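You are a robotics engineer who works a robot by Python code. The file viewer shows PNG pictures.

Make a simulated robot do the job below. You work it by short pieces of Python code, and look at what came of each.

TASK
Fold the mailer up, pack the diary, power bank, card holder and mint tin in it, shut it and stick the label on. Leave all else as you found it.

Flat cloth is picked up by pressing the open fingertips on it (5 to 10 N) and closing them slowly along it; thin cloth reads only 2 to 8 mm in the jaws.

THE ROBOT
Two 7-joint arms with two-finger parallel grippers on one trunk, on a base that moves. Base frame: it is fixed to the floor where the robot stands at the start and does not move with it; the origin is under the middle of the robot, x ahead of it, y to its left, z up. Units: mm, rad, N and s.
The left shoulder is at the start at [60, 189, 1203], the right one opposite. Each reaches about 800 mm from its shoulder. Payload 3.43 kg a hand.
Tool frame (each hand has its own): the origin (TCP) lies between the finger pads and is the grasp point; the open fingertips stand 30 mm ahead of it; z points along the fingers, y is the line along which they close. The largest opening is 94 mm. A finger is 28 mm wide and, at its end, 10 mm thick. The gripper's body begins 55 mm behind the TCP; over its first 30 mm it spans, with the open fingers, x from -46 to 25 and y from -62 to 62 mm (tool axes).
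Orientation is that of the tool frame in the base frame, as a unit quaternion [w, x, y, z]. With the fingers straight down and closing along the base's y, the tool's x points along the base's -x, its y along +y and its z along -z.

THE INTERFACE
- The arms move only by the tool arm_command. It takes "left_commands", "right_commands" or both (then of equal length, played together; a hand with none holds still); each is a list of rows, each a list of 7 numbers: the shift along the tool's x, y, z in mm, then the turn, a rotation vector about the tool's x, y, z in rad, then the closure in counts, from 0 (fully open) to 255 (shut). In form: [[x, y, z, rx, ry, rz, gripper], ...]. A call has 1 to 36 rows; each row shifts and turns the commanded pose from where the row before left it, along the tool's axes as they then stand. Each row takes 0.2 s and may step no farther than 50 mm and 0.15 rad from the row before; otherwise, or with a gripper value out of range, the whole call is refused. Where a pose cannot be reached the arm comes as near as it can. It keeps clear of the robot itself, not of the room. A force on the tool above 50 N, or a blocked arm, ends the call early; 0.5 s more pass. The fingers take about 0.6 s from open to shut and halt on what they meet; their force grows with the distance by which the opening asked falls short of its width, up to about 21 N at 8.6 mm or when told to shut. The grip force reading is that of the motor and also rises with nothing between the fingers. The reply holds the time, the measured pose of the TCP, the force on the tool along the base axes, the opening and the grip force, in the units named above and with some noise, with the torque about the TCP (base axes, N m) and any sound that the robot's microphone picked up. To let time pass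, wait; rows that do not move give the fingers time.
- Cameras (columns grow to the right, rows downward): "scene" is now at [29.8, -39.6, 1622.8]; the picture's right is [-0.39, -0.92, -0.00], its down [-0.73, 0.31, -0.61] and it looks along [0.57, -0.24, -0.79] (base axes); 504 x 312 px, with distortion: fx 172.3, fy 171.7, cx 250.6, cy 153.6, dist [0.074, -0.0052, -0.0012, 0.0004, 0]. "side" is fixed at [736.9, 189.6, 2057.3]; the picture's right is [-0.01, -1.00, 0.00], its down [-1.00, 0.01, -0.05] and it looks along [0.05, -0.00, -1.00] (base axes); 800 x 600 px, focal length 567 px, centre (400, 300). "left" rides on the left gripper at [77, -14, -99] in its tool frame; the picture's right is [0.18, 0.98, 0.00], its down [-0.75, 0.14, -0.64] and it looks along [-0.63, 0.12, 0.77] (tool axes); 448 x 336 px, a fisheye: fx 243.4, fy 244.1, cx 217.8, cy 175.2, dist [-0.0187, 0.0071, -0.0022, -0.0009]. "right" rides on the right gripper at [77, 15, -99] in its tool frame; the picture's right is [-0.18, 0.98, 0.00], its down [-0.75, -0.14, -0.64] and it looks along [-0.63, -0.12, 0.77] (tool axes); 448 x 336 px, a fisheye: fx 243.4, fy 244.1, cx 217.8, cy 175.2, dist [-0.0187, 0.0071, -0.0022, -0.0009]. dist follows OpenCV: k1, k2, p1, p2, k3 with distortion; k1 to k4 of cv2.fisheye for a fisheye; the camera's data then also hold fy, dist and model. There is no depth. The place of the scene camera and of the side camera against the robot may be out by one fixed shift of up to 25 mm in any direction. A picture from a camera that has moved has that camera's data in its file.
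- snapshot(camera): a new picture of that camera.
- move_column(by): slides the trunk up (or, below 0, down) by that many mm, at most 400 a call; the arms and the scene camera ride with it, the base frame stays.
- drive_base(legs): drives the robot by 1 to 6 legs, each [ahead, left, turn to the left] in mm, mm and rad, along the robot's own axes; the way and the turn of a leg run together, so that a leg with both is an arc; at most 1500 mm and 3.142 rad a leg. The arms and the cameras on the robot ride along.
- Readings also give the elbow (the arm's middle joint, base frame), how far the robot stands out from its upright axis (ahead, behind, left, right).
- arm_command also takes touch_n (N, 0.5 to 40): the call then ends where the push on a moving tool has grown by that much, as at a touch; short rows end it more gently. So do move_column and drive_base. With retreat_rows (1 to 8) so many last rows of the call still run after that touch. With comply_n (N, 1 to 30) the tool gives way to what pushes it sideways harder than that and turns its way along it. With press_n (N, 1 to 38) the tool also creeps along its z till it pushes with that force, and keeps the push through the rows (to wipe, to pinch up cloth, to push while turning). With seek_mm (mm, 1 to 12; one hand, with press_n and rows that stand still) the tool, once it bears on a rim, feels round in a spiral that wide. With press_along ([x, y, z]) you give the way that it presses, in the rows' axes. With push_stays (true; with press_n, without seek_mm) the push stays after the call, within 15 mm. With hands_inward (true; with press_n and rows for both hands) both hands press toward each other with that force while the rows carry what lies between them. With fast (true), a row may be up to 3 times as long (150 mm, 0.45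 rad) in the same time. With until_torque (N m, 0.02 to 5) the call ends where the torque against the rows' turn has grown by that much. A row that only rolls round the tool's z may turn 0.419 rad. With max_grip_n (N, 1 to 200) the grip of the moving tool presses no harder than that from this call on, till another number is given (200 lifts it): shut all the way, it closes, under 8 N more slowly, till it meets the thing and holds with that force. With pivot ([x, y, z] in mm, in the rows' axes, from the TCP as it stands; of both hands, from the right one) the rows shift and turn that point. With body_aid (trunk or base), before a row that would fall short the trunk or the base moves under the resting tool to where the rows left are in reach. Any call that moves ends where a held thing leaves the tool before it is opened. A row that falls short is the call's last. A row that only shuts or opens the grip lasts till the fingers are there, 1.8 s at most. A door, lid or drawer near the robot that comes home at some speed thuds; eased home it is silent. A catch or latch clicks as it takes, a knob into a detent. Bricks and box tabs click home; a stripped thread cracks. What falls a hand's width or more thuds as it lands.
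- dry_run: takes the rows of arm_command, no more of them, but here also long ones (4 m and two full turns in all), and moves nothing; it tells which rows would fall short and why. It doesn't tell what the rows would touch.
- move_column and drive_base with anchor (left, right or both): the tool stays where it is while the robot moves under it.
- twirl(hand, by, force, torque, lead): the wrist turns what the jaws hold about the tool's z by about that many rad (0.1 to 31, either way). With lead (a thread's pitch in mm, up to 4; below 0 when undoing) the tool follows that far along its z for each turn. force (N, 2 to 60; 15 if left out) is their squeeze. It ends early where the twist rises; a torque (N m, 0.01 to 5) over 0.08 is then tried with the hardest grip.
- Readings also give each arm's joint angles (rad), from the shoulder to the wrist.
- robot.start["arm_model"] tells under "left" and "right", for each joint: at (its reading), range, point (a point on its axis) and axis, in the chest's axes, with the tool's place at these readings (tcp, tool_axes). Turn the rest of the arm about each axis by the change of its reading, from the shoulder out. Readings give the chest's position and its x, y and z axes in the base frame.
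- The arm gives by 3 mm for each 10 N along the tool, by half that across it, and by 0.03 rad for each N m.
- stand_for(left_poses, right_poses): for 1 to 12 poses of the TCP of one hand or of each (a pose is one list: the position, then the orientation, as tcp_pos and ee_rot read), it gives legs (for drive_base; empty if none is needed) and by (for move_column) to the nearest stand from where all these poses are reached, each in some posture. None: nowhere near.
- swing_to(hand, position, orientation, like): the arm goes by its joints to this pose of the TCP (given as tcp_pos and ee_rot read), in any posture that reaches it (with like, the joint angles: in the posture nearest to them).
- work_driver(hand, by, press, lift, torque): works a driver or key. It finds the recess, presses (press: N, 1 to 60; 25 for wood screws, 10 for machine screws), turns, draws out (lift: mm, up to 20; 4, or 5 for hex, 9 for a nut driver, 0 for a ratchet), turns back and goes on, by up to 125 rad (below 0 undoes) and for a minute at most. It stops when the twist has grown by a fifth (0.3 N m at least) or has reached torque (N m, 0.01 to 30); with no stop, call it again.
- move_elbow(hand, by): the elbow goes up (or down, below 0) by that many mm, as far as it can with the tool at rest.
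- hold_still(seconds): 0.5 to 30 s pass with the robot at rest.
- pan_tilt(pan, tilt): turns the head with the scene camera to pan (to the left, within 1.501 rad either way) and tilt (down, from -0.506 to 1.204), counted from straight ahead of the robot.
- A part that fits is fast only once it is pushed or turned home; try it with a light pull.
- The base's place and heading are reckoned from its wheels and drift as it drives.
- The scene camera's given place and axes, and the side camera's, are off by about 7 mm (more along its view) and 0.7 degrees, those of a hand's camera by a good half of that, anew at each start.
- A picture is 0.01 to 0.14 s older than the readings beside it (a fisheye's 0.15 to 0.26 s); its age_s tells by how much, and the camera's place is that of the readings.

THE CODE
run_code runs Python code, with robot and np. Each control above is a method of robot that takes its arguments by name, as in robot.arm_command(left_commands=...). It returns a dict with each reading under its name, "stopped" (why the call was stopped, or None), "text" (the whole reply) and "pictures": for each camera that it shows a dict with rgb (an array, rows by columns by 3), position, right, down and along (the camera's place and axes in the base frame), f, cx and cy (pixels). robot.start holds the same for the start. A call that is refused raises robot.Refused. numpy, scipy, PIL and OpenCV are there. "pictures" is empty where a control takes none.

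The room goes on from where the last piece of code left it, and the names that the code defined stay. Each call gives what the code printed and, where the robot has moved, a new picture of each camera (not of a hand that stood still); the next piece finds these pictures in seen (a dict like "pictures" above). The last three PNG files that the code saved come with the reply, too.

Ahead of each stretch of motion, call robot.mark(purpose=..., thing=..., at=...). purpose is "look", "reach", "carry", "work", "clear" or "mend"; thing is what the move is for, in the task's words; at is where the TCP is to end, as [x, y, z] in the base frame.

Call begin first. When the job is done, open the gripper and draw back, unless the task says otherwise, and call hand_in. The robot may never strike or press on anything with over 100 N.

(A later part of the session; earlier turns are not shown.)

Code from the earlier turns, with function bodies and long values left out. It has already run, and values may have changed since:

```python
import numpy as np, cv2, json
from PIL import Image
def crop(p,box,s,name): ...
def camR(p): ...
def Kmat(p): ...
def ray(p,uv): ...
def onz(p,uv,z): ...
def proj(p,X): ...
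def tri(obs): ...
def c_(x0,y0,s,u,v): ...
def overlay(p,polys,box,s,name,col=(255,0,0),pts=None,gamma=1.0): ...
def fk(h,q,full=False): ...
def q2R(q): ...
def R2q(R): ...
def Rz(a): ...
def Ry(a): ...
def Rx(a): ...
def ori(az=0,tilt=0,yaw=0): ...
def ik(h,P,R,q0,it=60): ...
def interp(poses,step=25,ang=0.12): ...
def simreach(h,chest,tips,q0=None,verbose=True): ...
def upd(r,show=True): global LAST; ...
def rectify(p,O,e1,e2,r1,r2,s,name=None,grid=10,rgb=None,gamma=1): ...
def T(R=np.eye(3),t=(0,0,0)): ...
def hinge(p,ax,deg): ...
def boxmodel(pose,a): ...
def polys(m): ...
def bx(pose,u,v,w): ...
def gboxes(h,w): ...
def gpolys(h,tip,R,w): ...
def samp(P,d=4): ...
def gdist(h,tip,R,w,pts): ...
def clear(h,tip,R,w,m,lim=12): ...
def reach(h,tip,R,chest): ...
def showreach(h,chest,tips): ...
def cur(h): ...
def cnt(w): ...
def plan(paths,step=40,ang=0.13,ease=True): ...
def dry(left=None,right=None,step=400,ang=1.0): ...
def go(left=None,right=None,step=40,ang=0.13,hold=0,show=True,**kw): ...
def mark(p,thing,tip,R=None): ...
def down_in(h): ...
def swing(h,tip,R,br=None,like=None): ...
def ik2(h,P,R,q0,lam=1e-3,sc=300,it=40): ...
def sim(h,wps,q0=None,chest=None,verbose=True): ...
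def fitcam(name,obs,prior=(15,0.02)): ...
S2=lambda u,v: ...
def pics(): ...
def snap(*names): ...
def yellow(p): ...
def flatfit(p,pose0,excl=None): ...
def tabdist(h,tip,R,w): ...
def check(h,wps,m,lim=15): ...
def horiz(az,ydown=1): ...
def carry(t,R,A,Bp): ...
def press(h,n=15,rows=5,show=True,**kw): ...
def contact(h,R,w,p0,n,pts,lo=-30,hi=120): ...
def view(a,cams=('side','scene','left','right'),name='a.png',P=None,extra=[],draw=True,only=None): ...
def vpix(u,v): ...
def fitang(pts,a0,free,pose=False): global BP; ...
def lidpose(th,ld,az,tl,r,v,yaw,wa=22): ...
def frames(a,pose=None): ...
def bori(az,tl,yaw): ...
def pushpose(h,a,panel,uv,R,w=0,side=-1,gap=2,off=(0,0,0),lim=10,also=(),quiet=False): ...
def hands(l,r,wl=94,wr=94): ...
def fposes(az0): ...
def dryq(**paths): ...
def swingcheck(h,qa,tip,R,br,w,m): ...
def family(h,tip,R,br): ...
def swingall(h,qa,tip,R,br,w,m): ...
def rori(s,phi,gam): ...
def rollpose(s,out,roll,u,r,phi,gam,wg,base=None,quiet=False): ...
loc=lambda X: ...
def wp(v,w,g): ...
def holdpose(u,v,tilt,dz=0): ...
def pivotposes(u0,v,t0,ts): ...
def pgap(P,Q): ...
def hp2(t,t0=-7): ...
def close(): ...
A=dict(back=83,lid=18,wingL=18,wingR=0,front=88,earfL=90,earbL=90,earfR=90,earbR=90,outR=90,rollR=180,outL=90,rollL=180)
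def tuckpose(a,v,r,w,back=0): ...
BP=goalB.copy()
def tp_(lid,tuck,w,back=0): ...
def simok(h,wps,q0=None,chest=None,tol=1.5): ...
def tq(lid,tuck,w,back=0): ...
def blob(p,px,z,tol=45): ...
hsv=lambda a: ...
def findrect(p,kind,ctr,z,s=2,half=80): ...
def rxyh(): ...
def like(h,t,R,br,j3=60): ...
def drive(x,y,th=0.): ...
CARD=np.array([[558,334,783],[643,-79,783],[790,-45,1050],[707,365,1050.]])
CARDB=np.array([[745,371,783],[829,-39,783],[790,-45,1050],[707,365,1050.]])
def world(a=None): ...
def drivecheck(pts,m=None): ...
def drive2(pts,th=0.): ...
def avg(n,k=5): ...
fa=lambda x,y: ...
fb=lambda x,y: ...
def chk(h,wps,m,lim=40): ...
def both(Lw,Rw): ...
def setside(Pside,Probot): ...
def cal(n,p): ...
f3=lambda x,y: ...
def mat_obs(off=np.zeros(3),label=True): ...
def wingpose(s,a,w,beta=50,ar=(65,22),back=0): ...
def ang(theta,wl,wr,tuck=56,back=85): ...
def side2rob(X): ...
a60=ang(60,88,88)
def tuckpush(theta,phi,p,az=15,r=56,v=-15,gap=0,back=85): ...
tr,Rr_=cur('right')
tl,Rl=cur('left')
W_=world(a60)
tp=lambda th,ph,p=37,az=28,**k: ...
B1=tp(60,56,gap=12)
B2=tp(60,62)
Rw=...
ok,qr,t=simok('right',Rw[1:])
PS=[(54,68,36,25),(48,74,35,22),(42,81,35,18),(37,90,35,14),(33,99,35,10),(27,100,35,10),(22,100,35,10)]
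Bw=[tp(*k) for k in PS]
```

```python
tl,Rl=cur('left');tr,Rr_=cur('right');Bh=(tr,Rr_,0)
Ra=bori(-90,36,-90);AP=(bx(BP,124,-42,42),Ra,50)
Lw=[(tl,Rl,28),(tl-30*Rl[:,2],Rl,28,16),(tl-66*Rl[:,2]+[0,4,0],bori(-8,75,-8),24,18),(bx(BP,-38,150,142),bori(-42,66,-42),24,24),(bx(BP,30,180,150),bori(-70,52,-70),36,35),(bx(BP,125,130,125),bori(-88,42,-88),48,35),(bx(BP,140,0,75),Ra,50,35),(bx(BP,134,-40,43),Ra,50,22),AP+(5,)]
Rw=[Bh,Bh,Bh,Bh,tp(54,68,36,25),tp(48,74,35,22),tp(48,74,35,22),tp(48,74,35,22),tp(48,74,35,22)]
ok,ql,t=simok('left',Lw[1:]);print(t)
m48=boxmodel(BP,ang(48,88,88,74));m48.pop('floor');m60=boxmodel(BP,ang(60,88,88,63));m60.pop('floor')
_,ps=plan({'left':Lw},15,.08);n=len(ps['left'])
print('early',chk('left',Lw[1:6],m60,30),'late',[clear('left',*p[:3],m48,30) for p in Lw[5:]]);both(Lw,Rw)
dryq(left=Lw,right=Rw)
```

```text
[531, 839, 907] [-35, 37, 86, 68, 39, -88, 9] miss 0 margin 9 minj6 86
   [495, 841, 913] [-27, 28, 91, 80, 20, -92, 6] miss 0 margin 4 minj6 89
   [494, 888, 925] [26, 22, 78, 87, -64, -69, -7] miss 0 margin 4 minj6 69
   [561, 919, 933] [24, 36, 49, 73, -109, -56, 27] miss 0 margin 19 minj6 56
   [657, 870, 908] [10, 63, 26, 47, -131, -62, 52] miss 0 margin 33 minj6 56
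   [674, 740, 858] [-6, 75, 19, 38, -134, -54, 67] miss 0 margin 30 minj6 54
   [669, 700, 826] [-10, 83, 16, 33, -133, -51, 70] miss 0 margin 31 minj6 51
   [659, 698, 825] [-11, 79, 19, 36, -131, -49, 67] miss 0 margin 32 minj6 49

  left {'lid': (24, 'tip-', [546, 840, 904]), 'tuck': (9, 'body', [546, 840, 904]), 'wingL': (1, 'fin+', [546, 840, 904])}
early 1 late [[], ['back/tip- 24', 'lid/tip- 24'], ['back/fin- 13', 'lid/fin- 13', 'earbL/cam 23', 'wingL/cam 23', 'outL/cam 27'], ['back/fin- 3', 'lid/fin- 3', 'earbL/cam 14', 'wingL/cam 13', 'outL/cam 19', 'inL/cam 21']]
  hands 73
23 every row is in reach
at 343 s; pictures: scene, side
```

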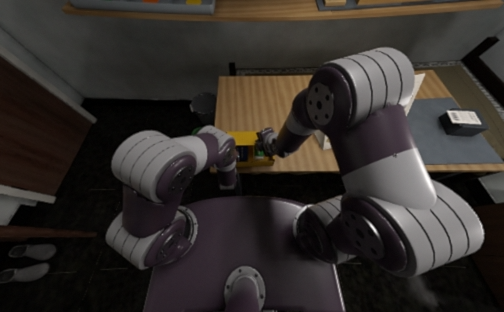

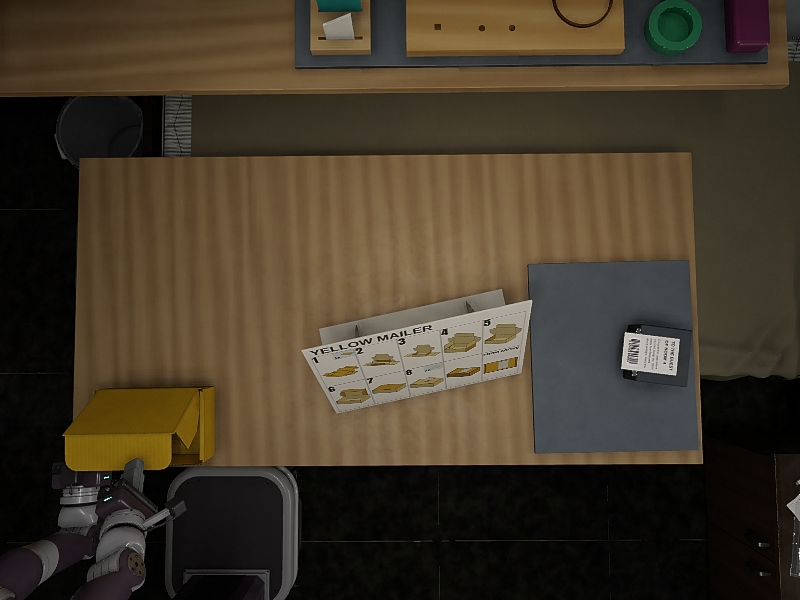

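```python
AP=(bx(BP,129,-42,42),Ra,60)
Lw[-4:]=[(bx(BP,128,130,128),bori(-88,42,-88),54,35),(bx(BP,144,0,78),Ra,60,35),(bx(BP,139,-40,43),Ra,60,22),AP+(5,)]
ok,ql,t=simok('left',Lw[1:])
if ok:
    mark('reach','back wall of the mailer, as a backstop',AP[0],Ra)
    r=go(left=Lw,right=Rw,hold=2)
    P=view(ang(48,88,88,74),only=('wing','lid','tuck','back','floor','front'))
```

```text
t 349.3 stopped: None
left tip [665.5 697.8 824. ] dir [0.01, -0.59, -0.8] F [0.1, 0.4, -0.2] T [-0.03, 0.04, 0.0] w 60.4 gf 0.0 q [-12, 82, 15, 36, -131, -50, 68]
right tip [469.6 703.7 946.1] dir [0.53, 0.22, -0.82] F [-0.4, 1.5, 2.0] T [-0.02, 0.0, 0.06] w 0.0 gf 1.8 q [-25, 3, 61, 112, 3, -31, -91]
  > left joints allow a turn about the tool's z of: [4.363, -1.745]
  > right joints allow a turn about the tool's z of: [4.538, -1.396]
  > stops so far: 2, the hardest at 74 N
at 349 s; pictures: scene, right, left, side, a.png
```

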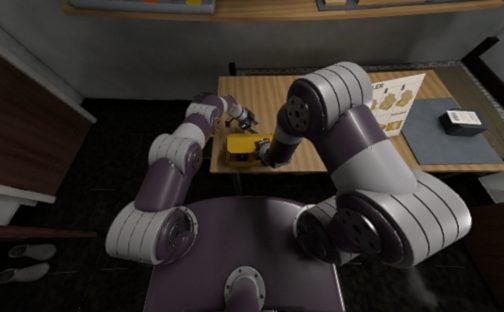

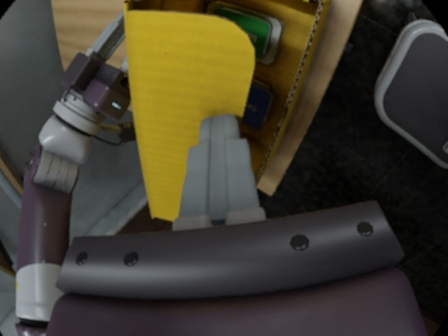

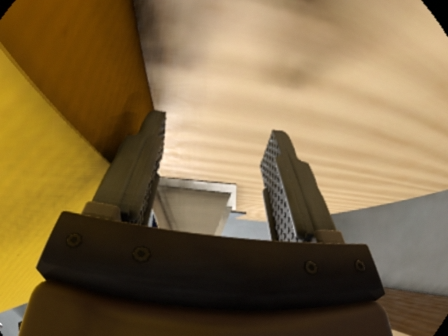

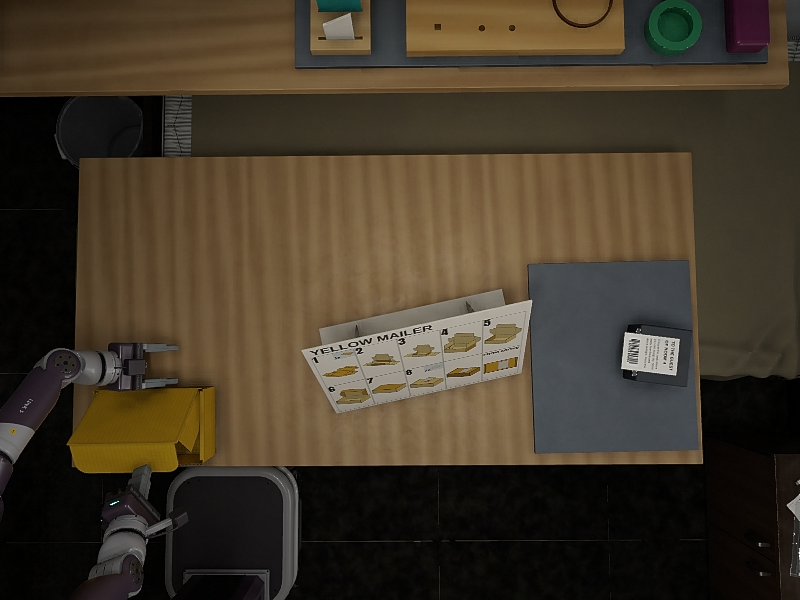

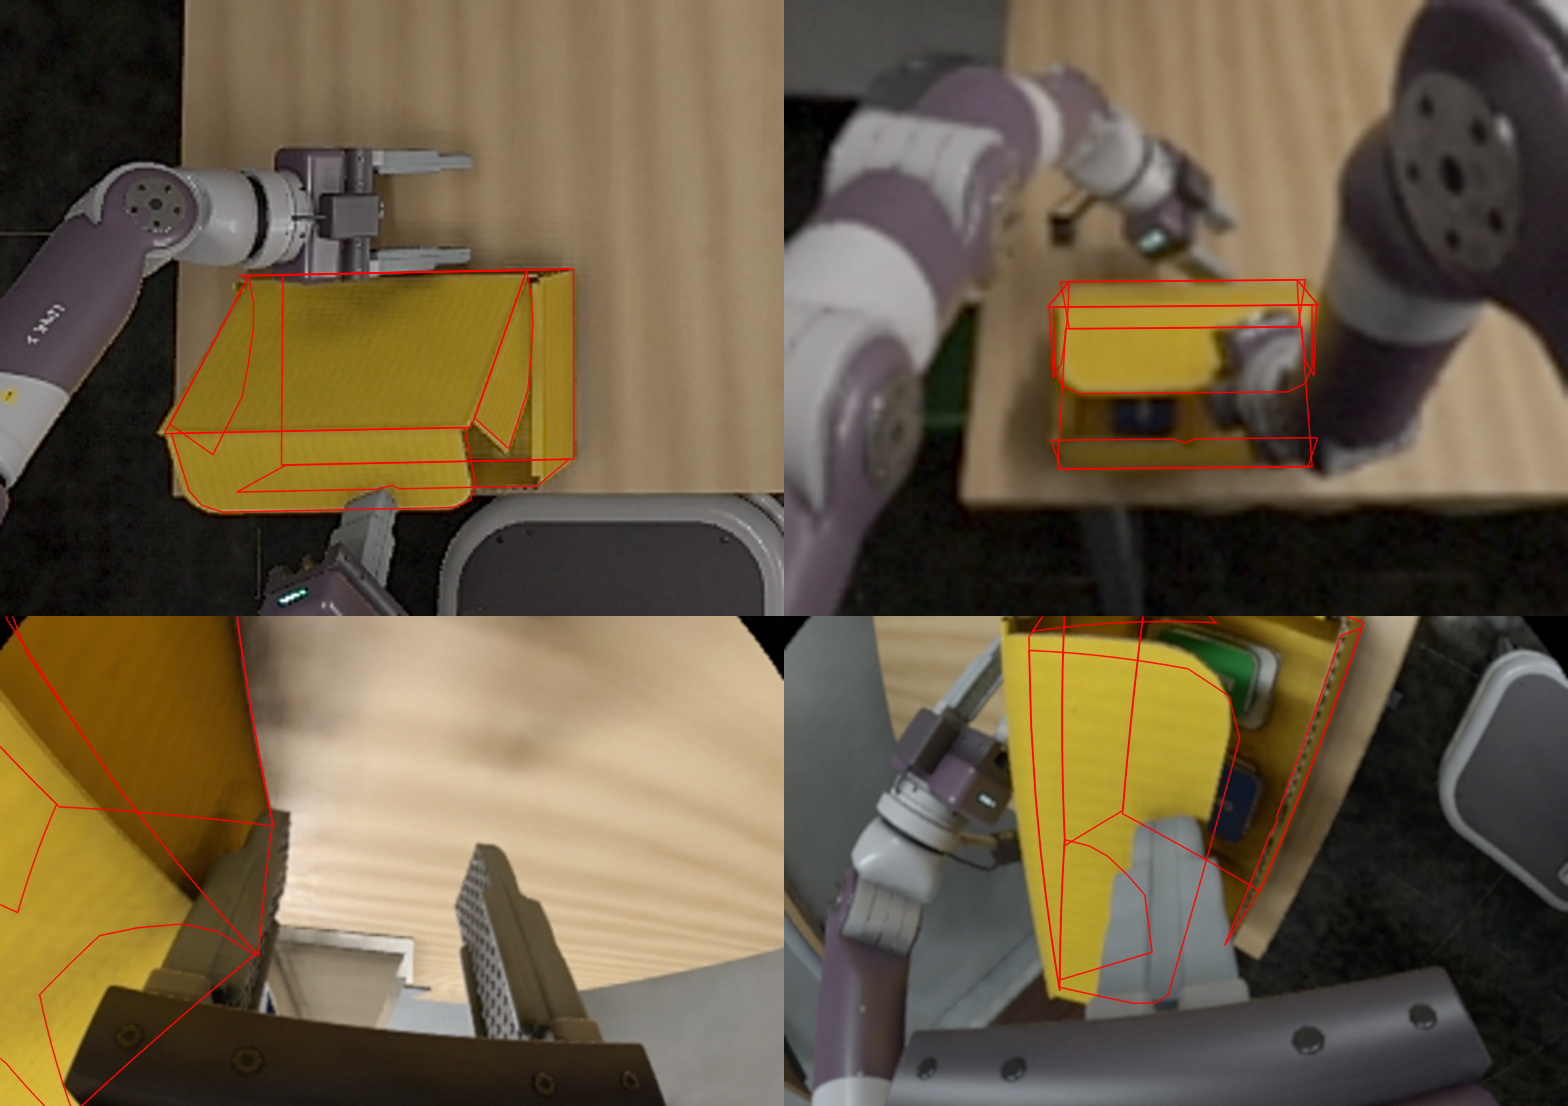

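```python
a=fitang([('lid',2,162,432),('lid',3,468,426),('tuck',4,207,512),('tuck',5,448,509),('lid',2,1050,996),('tuck',0,1006,637),('tuck',5,1229,722),('floor',3,574,269),('back',2,237,283),('back',3,537,276),('tuck',4,1080,392),('lid',2,1051,306)],ang(51,88,88,78,90),['lid','tuck','back'],pose=False)
print('theta',180-a['lid']-a['back'])
P=view(a,P=P,only=('wing','lid','tuck','back','floor','front'));print(loc(cur('left')[0]),loc(cur('right')[0]))
F,mm=frames(a);Q,t=F['tuck'];tr,Rr_=cur('right');print([np.round(Q.T@(tr+Rr_@[x,y,0]-t)-[289.9,0,0],1).tolist() for x in(-13,13) for y in(-9,9)])
```

```text
{'lid': 39.5, 'tuck': 76.0, 'back': 89.0} pose [534.3 738.2 783.    0.9] res [2.4 0.6 7.7 0.5 1.  5.5 6.8 1.  1.4 0.4 1.9 2.9]
theta 51.51725690849743
[130.5 -42.5  41. ] [-65.2 -33.4 163.1]
[[51.9, -18.6, -6.0], [68.6, -24.1, -2.3], [43.0, -42.7, -2.1], [59.7, -48.3, 1.7]]
at 349 s; pictures: a.png
```

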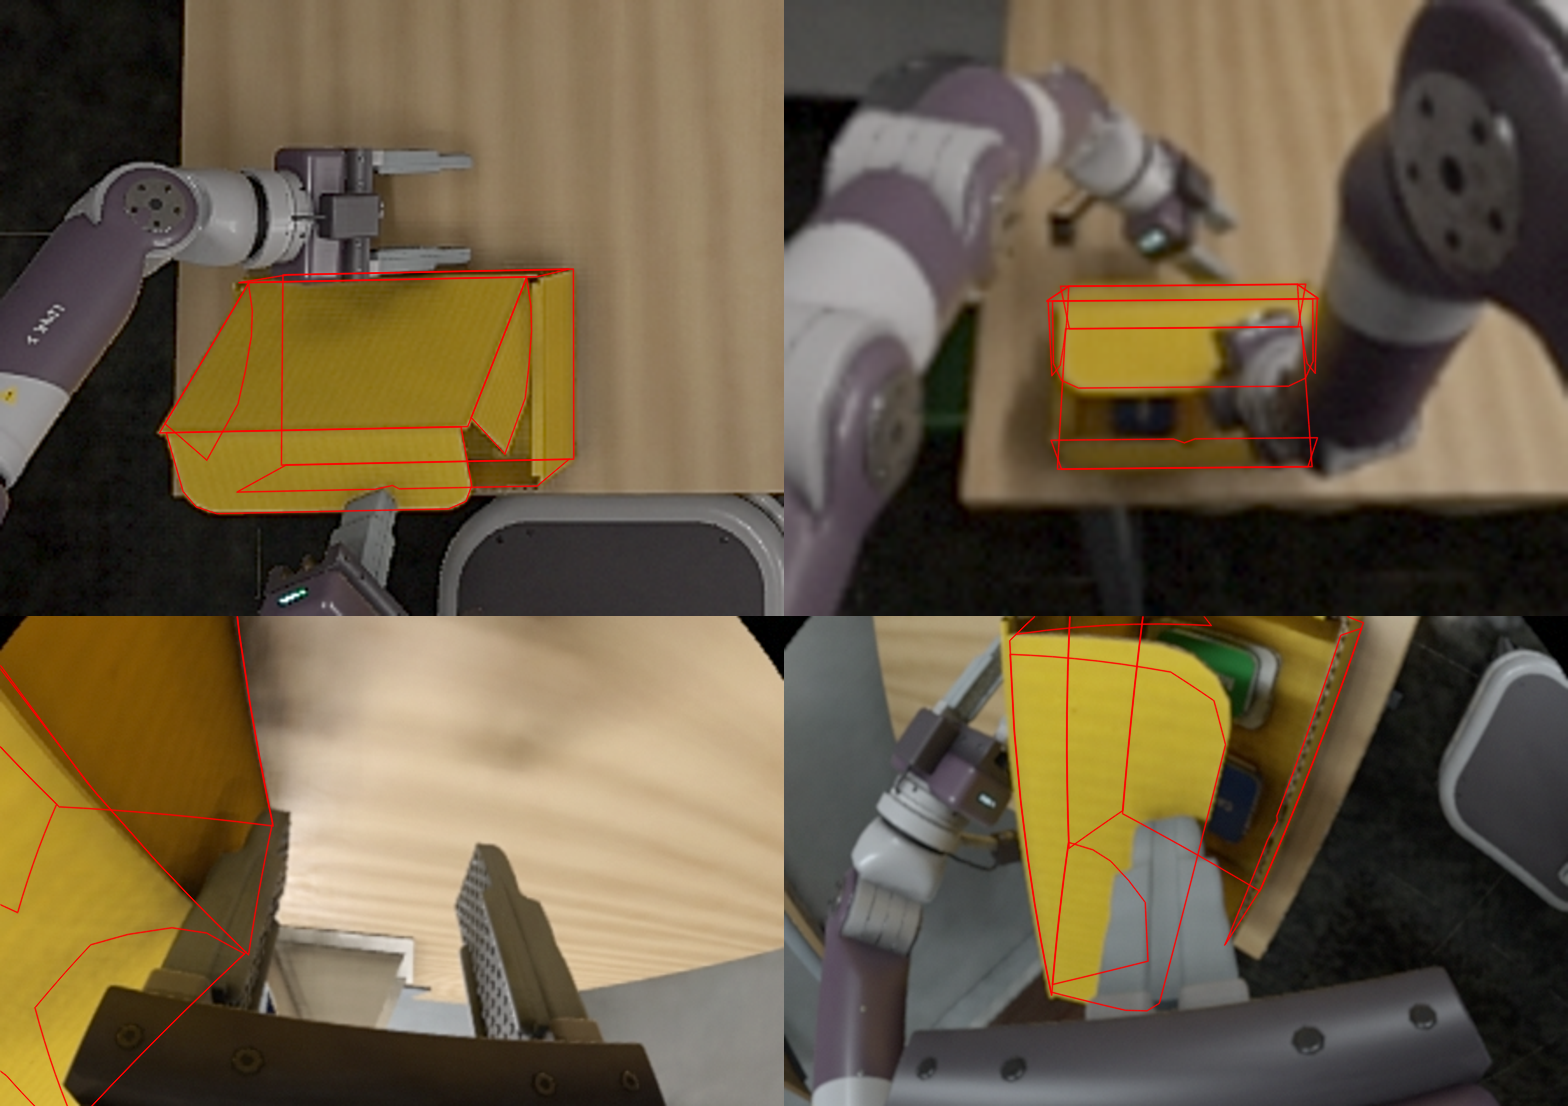

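```python
tl,Rl=cur('left');tr,Rr_=cur('right')
tp2=lambda th,ph,p,az,back=87.5,r=62:tuckpush(th,ph,p,az,r=r,v=-42,gap=-3,back=back)
PS=[(47,83,35,18,88.5),(41,91,35,14),(36,99,35,11),(33,104,35,10)]
Rw=[tp2(*k)+(5,) for k in PS];print([loc(p[0]).tolist() for p in Rw],loc(tp2(51.5,77,35,22,89)[0]))
Al=(tl+Rz(BP[3])@[-5.5,0,0],Rl,60,4)
ok,qr,t=simok('right',Rw)
if ok:
    mark('work','tuck flap of the mailer, bent in',Rw[-1][0],Rw[-1][1])
    r=go(left=[Al]*4,right=Rw,hold=2,touch_n=18)
    P=view(ang(33,88,88,104,87.5),only=('wing','lid','tuck','back','floor','front'))
```

```text
[[-68.0, -27.4, 144.8], [-68.4, -31.2, 126.5], [-67.2, -30.6, 111.4], [-65.5, -30.5, 102.9]] [-67.1 -27.2 161.8]
t 352.7 stopped: None
left tip [657.5 698.6 824.8] dir [0.01, -0.59, -0.8] F [1.3, 0.0, -0.3] T [-0.01, 0.0, 0.01] w 60.0 gf 0.1 q [-12, 80, 17, 38, -130, -49, 66]
right tip [467.1 707.8 886.9] dir [0.56, 0.11, -0.82] F [-3.1, 0.5, 1.7] T [-0.06, -0.02, 0.03] w 0.0 gf 1.6 q [-32, 16, 65, 103, 21, -37, -88]
  > left joints allow a turn about the tool's z of: [4.363, -1.92]
  > right joints allow a turn about the tool's z of: [4.712, -1.396]
  > stops so far: 2, the hardest at 74 N
at 353 s; pictures: scene, right, left, side, a.png
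```

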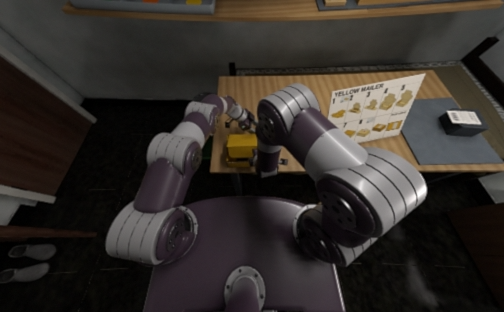

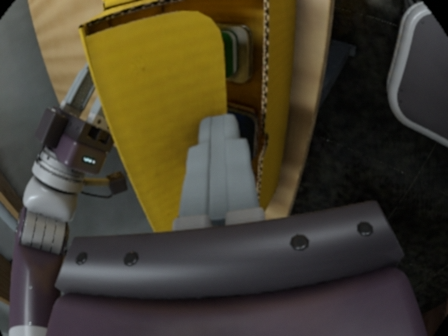

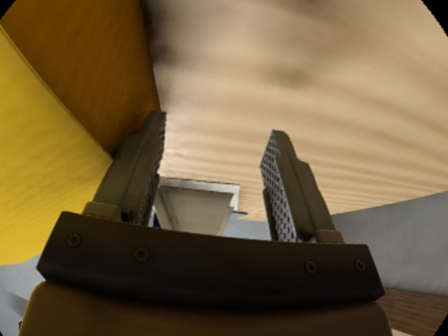

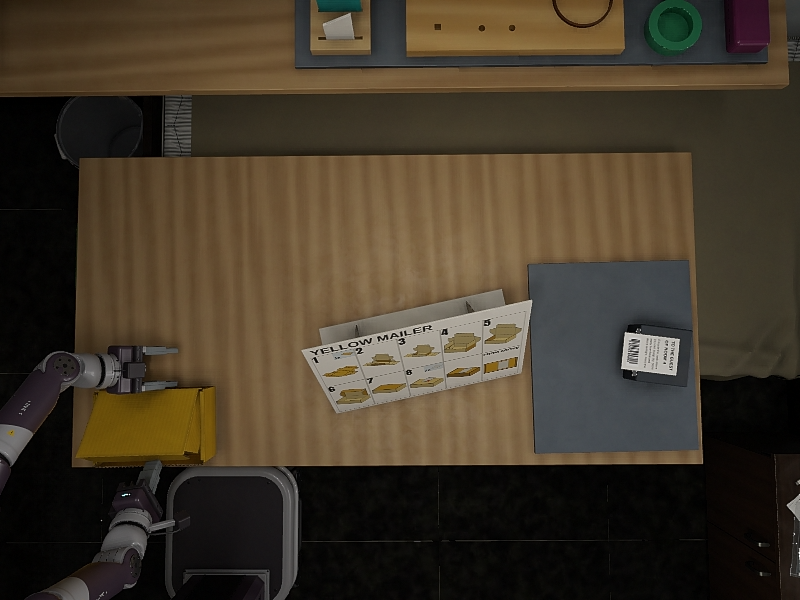

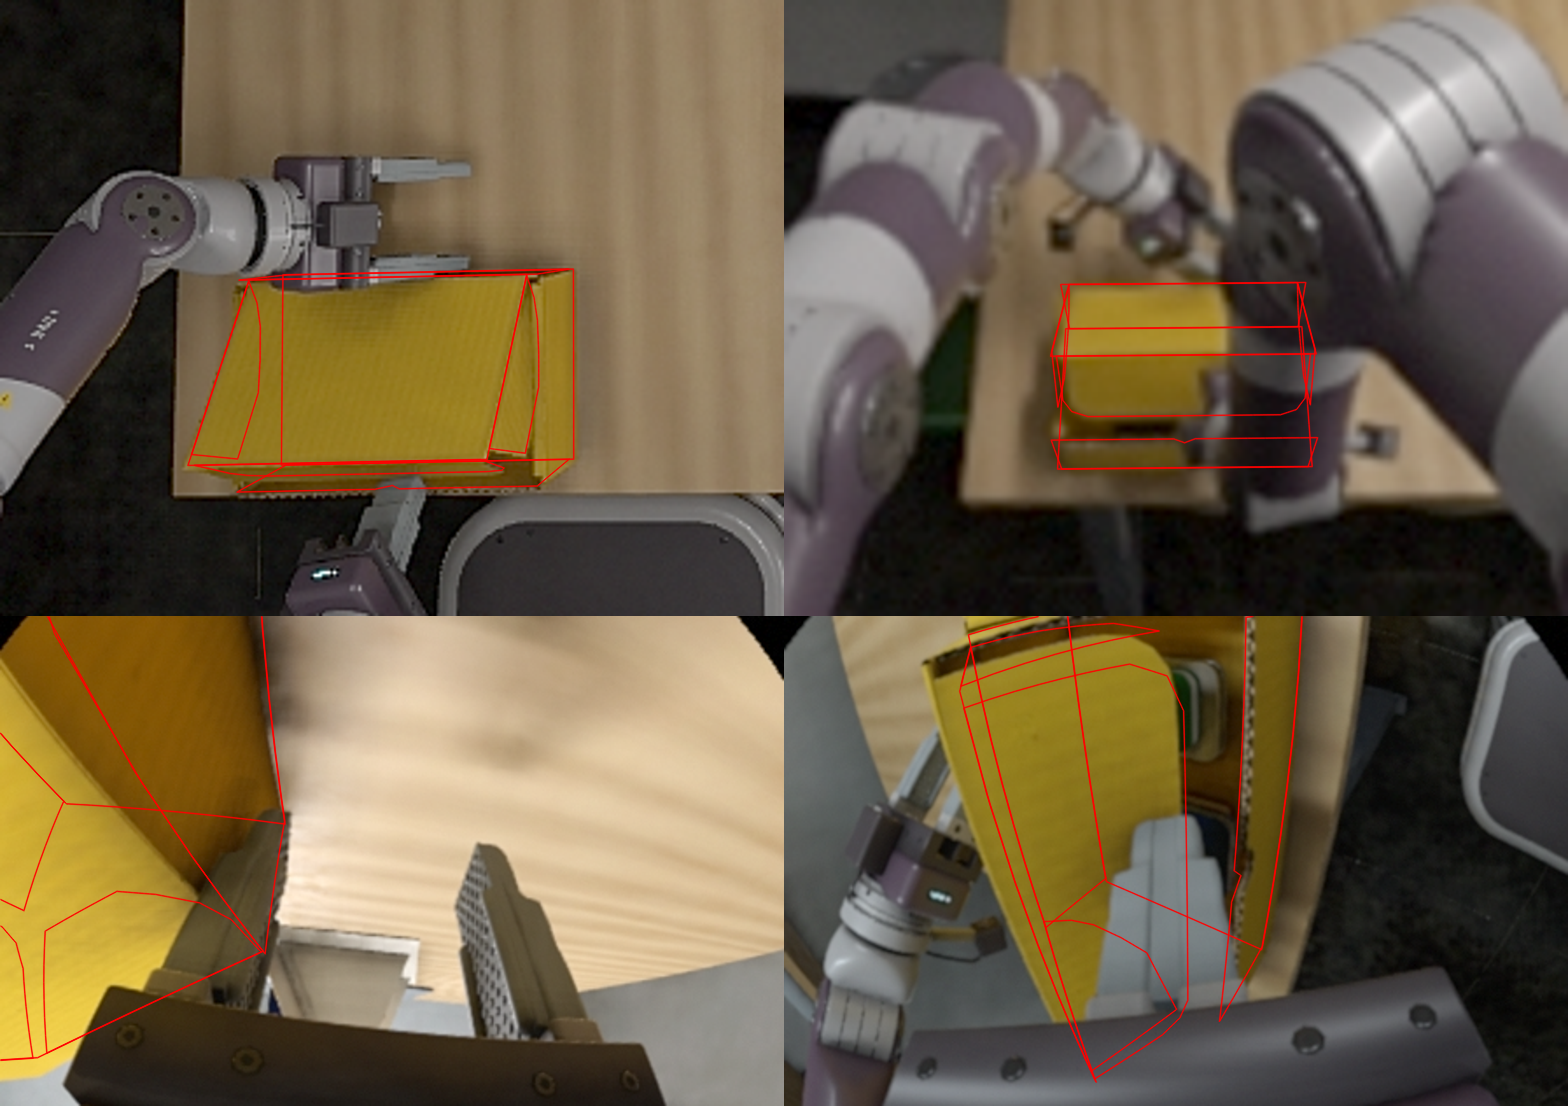

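```python
a=fitang([('lid',2,187,463),('lid',3,486,458),('lid',3,924,664),('tuck',5,1171,690),('floor',3,573,269),('back',2,237,286),('back',3,536,278),('lid',2,1054,353),('tuck',4,1086,419),('front',6,541,489),('front',2,236,494),('front',4,1250,862)],ang(35,88,88,102,90),['lid','tuck','back','front'],pose=False)
th=180-a['lid']-a['back'];print('theta',th);mm=boxmodel(BP,a);print('tuck tip',loc(mm['tuck'][4]),'front top',loc(mm['front'][2]))
for t_ in(28,25,22): print(t_,loc(boxmodel(BP,dict(a,lid=180-t_-a['back']))['tuck'][4]))
F,mm=frames(a);Q,t=F['tuck'];tr,Rr_=cur('right');print([np.round(Q.T@(tr+Rr_@[x,y,0]-t)-[289.9,0,0],1).tolist() for x in(-13,13) for y in(-9,9)])
P=view(a,P=P,only=('wing','lid','tuck','back','floor','front'))
```

```text
{'lid': 55.3, 'tuck': 106.5, 'back': 89.4, 'front': 84.5} pose [534.3 738.2 783.    0.9] res [3.4 1.9 9.7 7.7 0.4 3.  1.1 1.9 2.8 3.4 1.  6.9]
theta 35.28138317904845
tuck tip [-63.3  80.   91.4] front top [-81.4 111.6  71.7]
28 [-64.7  80.   73.7]
25 [-64.6  80.   66.3]
22 [-64.1  80.   59. ]
[[50.1, -15.2, -5.0], [64.5, -17.8, -15.5], [48.6, -40.8, -0.8], [63.0, -43.4, -11.2]]
at 353 s; pictures: a.png
```

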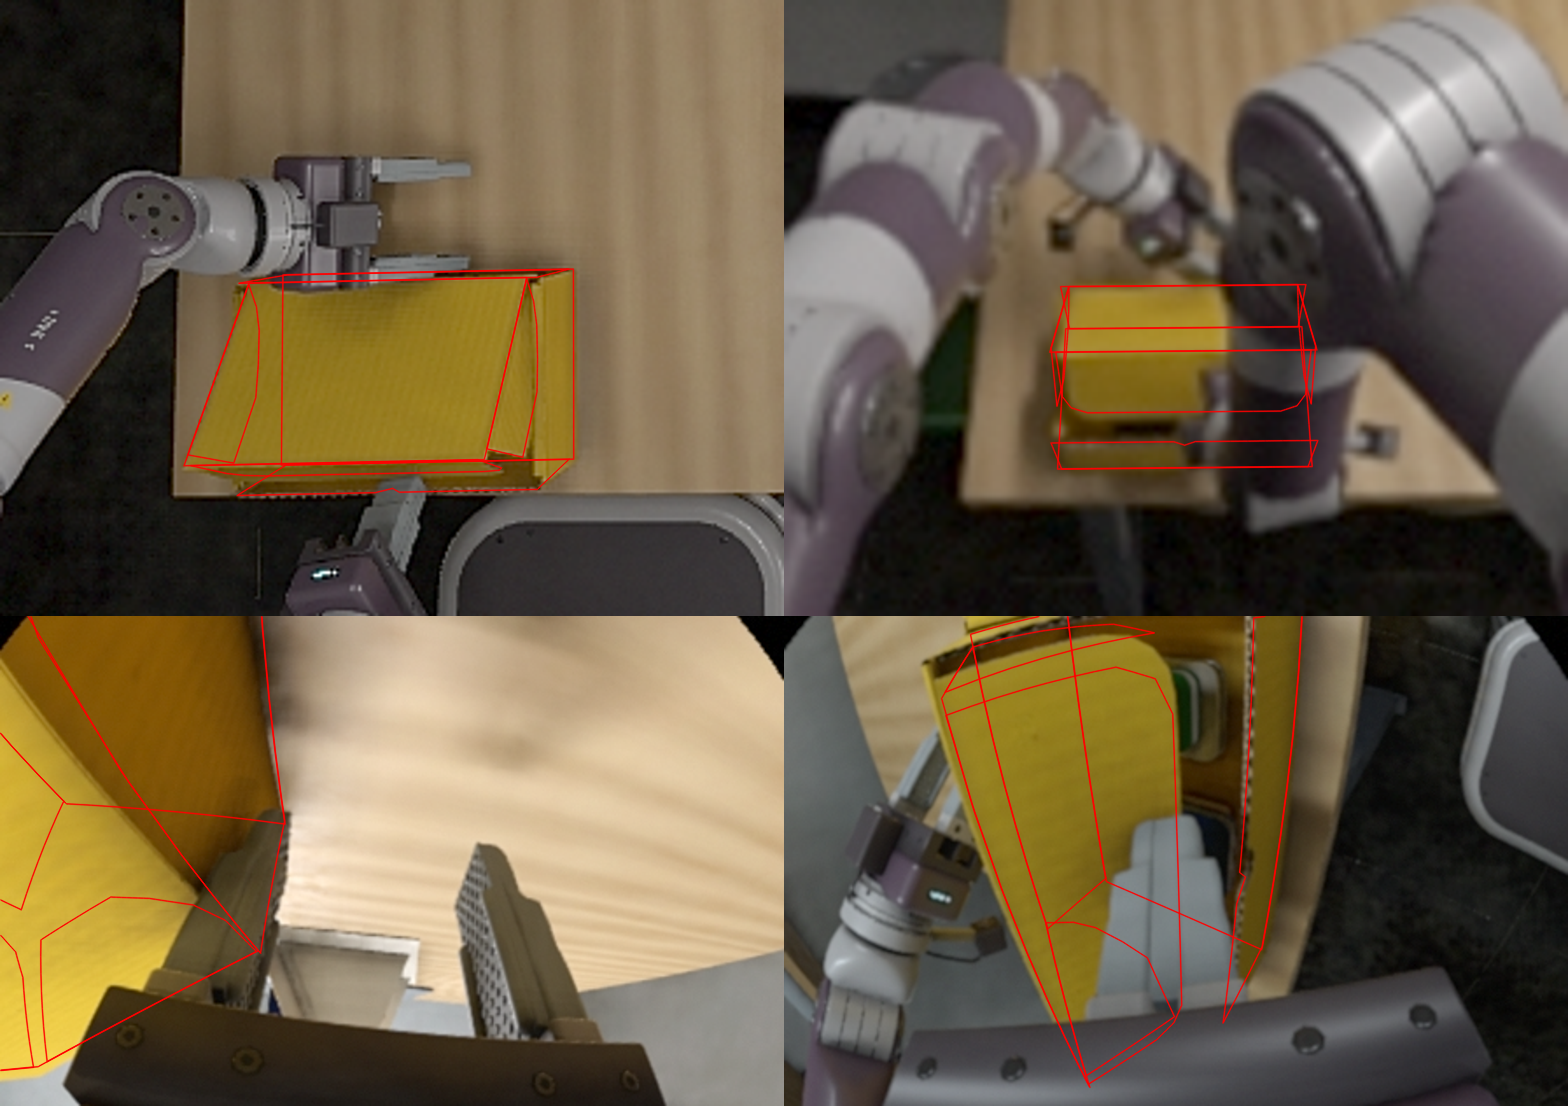

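```python
tl,Rl=cur('left');tr,Rr_=cur('right');A.update(a);aa=lambda th,ph=104:dict(a,lid=180-th-a['back'],tuck=ph)
Hh=np.array([75.3,0,72.])
def abouthinge(t,d):
    l=(t-BP[:3])@Rz(BP[3]);return bx(BP,*(Hh+Ry(-d)@(l-Hh)))
Bs=[(abouthinge(tr,d)+Rz(BP[3])@[-0.15*d,0,0],Rr_,0,5) for d in(4,8.3)];print([loc(b[0]).tolist() for b in Bs],clear('right',*Bs[-1][:3],boxmodel(BP,aa(27)),15))
lp=lambda th,gap,q=True:pushpose('left',aa(th),'lid',(146.5+108,35),Ra,0,-1,gap=gap,off=(14,0,0),quiet=q)
A0=(tl,Rl,60)
Lw=[A0,A0,(bx(BP,130,-25,92),Ra,40,22),(bx(BP,75,10,145),Ra,10,35),(lp(27,2)[0]+[4,0,28],Ra,0,35),lp(27,5,False)+(12,)]
Rw=Bs+[Bs[-1]]*4
m27=boxmodel(BP,aa(27));m27.pop('floor');ok,ql,t=simok('left',Lw[2:]);print(t);c=chk('left',Lw[2:-1],m27,30);g=both(Lw,Rw)
ok2,qr,t=simok('right',Bs)
if ok and ok2 and g>25 and c>=0:
    mark('reach','lid of the mailer, to press it shut',*Lw[-1][:2])
    r=go(left=Lw,right=Rw,hold=2)
    P=view(aa(27),only=('wing','lid','tuck','back','floor','front'))
```

```text
[[-70.1, -29.3, 93.8], [-72.0, -29.3, 82.9]] ['front/tip+ 6', 'tuck/tip- -1']
{'lid': 64, 'tuck': 104} [-17.  24. 138.] tip- [263.  36.] [] table/tip+ 131
   [665, 715, 875] [-9, 70, 19, 45, -132, -51, 67] miss 0 margin 32 minj6 49
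   [609, 749, 928] [-6, 47, 32, 65, -126, -46, 55] miss 0 margin 33 minj6 46
   [520, 762, 946] [-6, 26, 45, 83, -116, -40, 40] miss 0 margin 39 minj6 40
   [517, 762, 921] [-6, 29, 48, 81, -113, -39, 37] miss 0 margin 45 minj6 39

  left {'back': (8, 'fin-', [660, 704, 842]), 'lid': (8, 'fin-', [660, 704, 842]), 'earbL': (30, 'cam', [660, 704, 842]), 'outL': (28, 'cam', [660, 704, 842])}
  hands 49
t 356.8 stopped: None
left tip [517.6 760.6 921.4] dir [0.01, -0.58, -0.81] F [0.4, -0.3, 0.4] T [-0.02, 0.01, -0.01] w 0.3 gf 8.8 q [-7, 30, 45, 82, -113, -39, 37]
right tip [464.  707.7 864. ] dir [0.56, 0.11, -0.82] F [-1.5, -1.1, 1.6] T [-0.04, -0.01, 0.0] w 0.0 gf 1.4 q [-33, 20, 67, 99, 20, -40, -87]
  > left joints allow a turn about the tool's z of: [4.014, -2.443]
  > right joints allow a turn about the tool's z of: [4.712, -1.571]
  > stops so far: 2, the hardest at 74 N
at 357 s; pictures: scene, right, left, side, a.png
```

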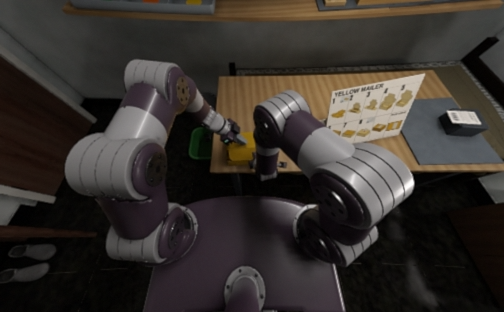

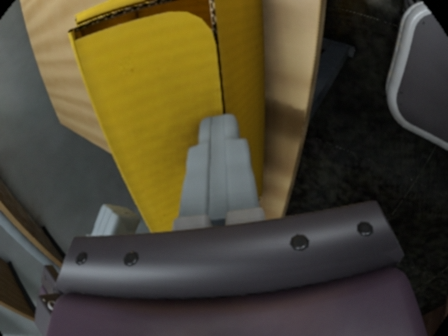

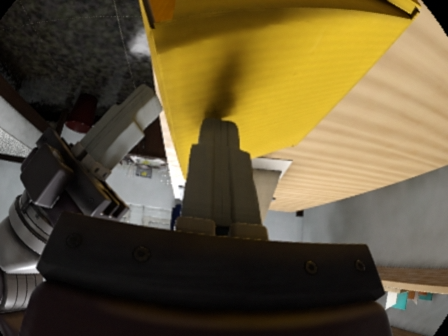

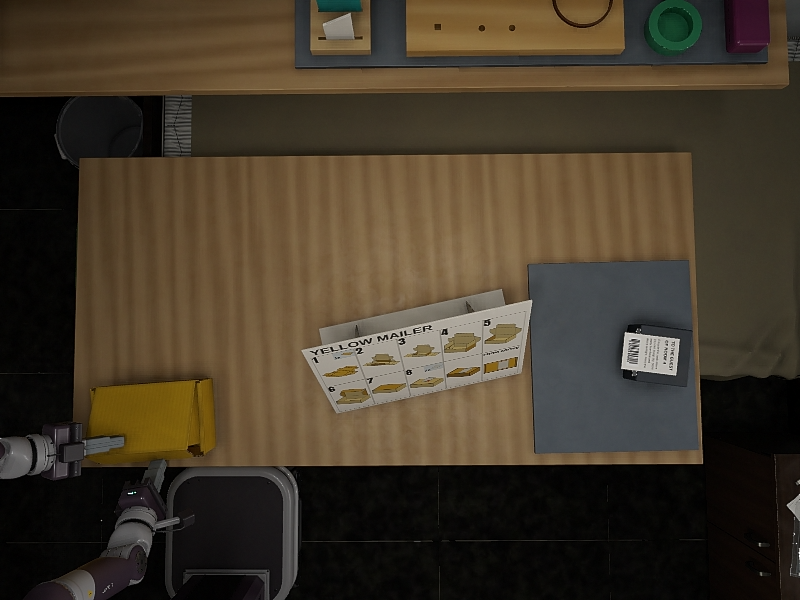

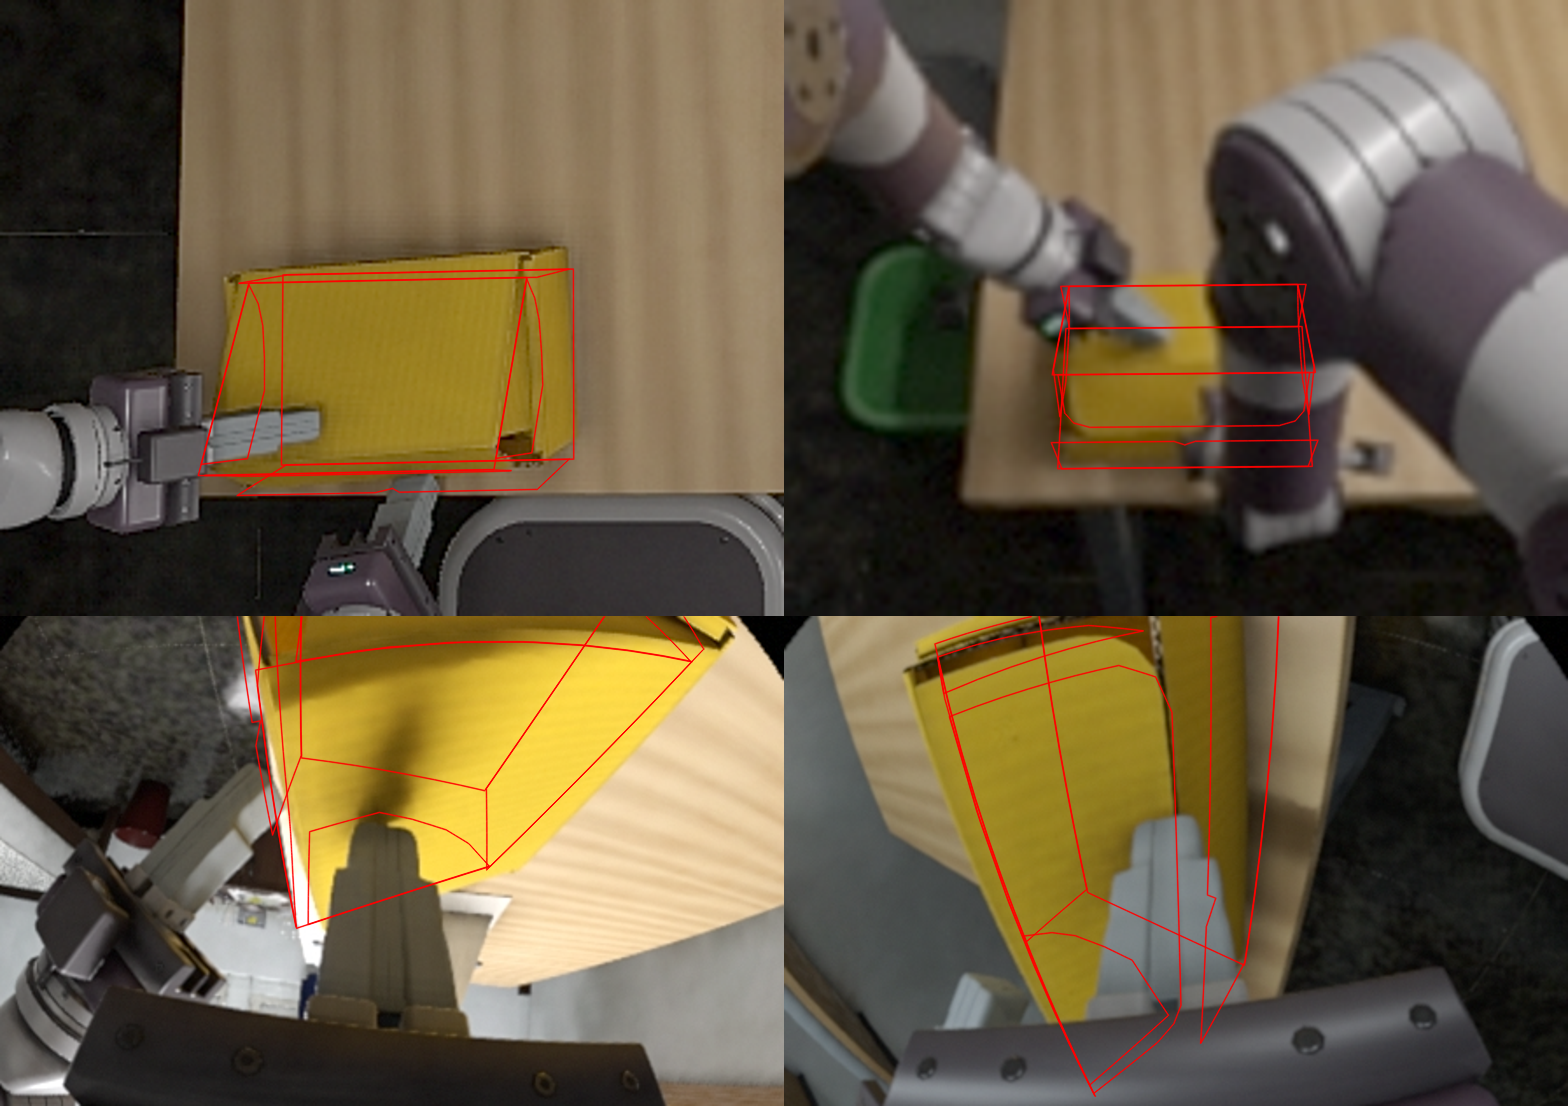

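```python
R1,L1,S1,C1=avg('right'),avg('left'),avg('side',4),avg('scene',4)
i1=overlay(R1,[],(150,0,290,150),6,None,gamma=.6);c=proj(S1,bx(BP,-55,-90,70))[0].astype(int);i2=overlay(S1,[],(c[0]-30,c[1]-25,c[0]+25,c[1]+20),13,None,gamma=.5)
i3=overlay(L1,[],(110,0,230,60),5.96,None,gamma=.7)
H=i1.shape[0];col=np.vstack([i2[:H-i3.shape[0],:715],i3[:,:715]]);Image.fromarray(np.hstack([i1,col])).save('b.png')
```

```text
at 357 s; pictures: b.png
```

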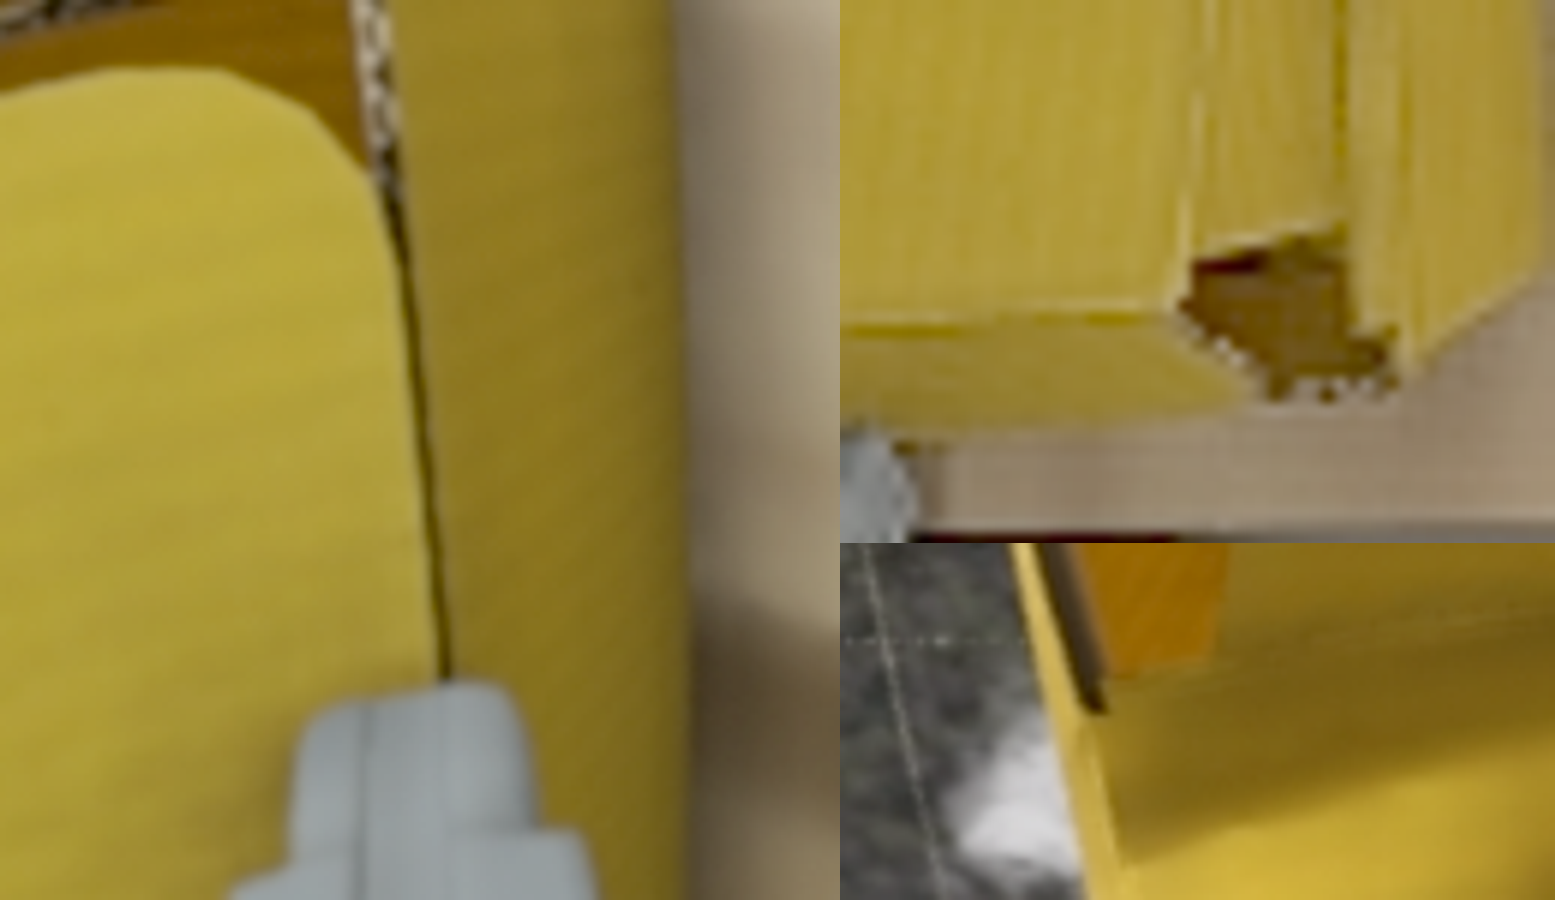

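```python
BPold=np.array(BP,float)
a=fitang([('floor',3,566,248),('floor',0,573,443),('back',2,229,276),('back',3,529,252),('lid',3,498,446),('front',6,543,464),('lid',3,906,672),('tuck',5,1163,690),('back',2,722,645),('floor',0,1243,700)][:9],aa(29,92),['lid','tuck','back','front'],pose=True)
th=180-a['lid']-a['back'];print('theta',th);mm=boxmodel(BP,a);print('tuck tip',loc(mm['tuck'][4]),'front top',loc(mm['front'][2]))
F,mm=frames(a);Q,t=F['tuck'];tr,Rr_=cur('right');print(loc(tr),[np.round(Q.T@(tr+Rr_@[x,y,0]-t)-[289.9,0,0],1).tolist() for x in(-13,13) for y in(-9,9)])
P=view(a,P=P,only=('wing','lid','tuck','back','floor','front'))
```

```text
{'lid': 68.1, 'tuck': 90.5, 'back': 85.9, 'front': 87.4} pose [541.7 738.8 783.    4.5] res [2.1 5.3 2.3 0.1 1.8 0.6 5.7 3.4 1. ]
theta 25.97547324420519
tuck tip [-78.1  80.   74.1] front top [-77.7 111.6  71.9]
[-79.9 -24.9  81. ] [[54.4, -11.2, -1.4], [70.0, -12.9, -10.2], [53.1, -37.0, 1.2], [68.7, -38.7, -7.6]]
at 357 s; pictures: a.png
```

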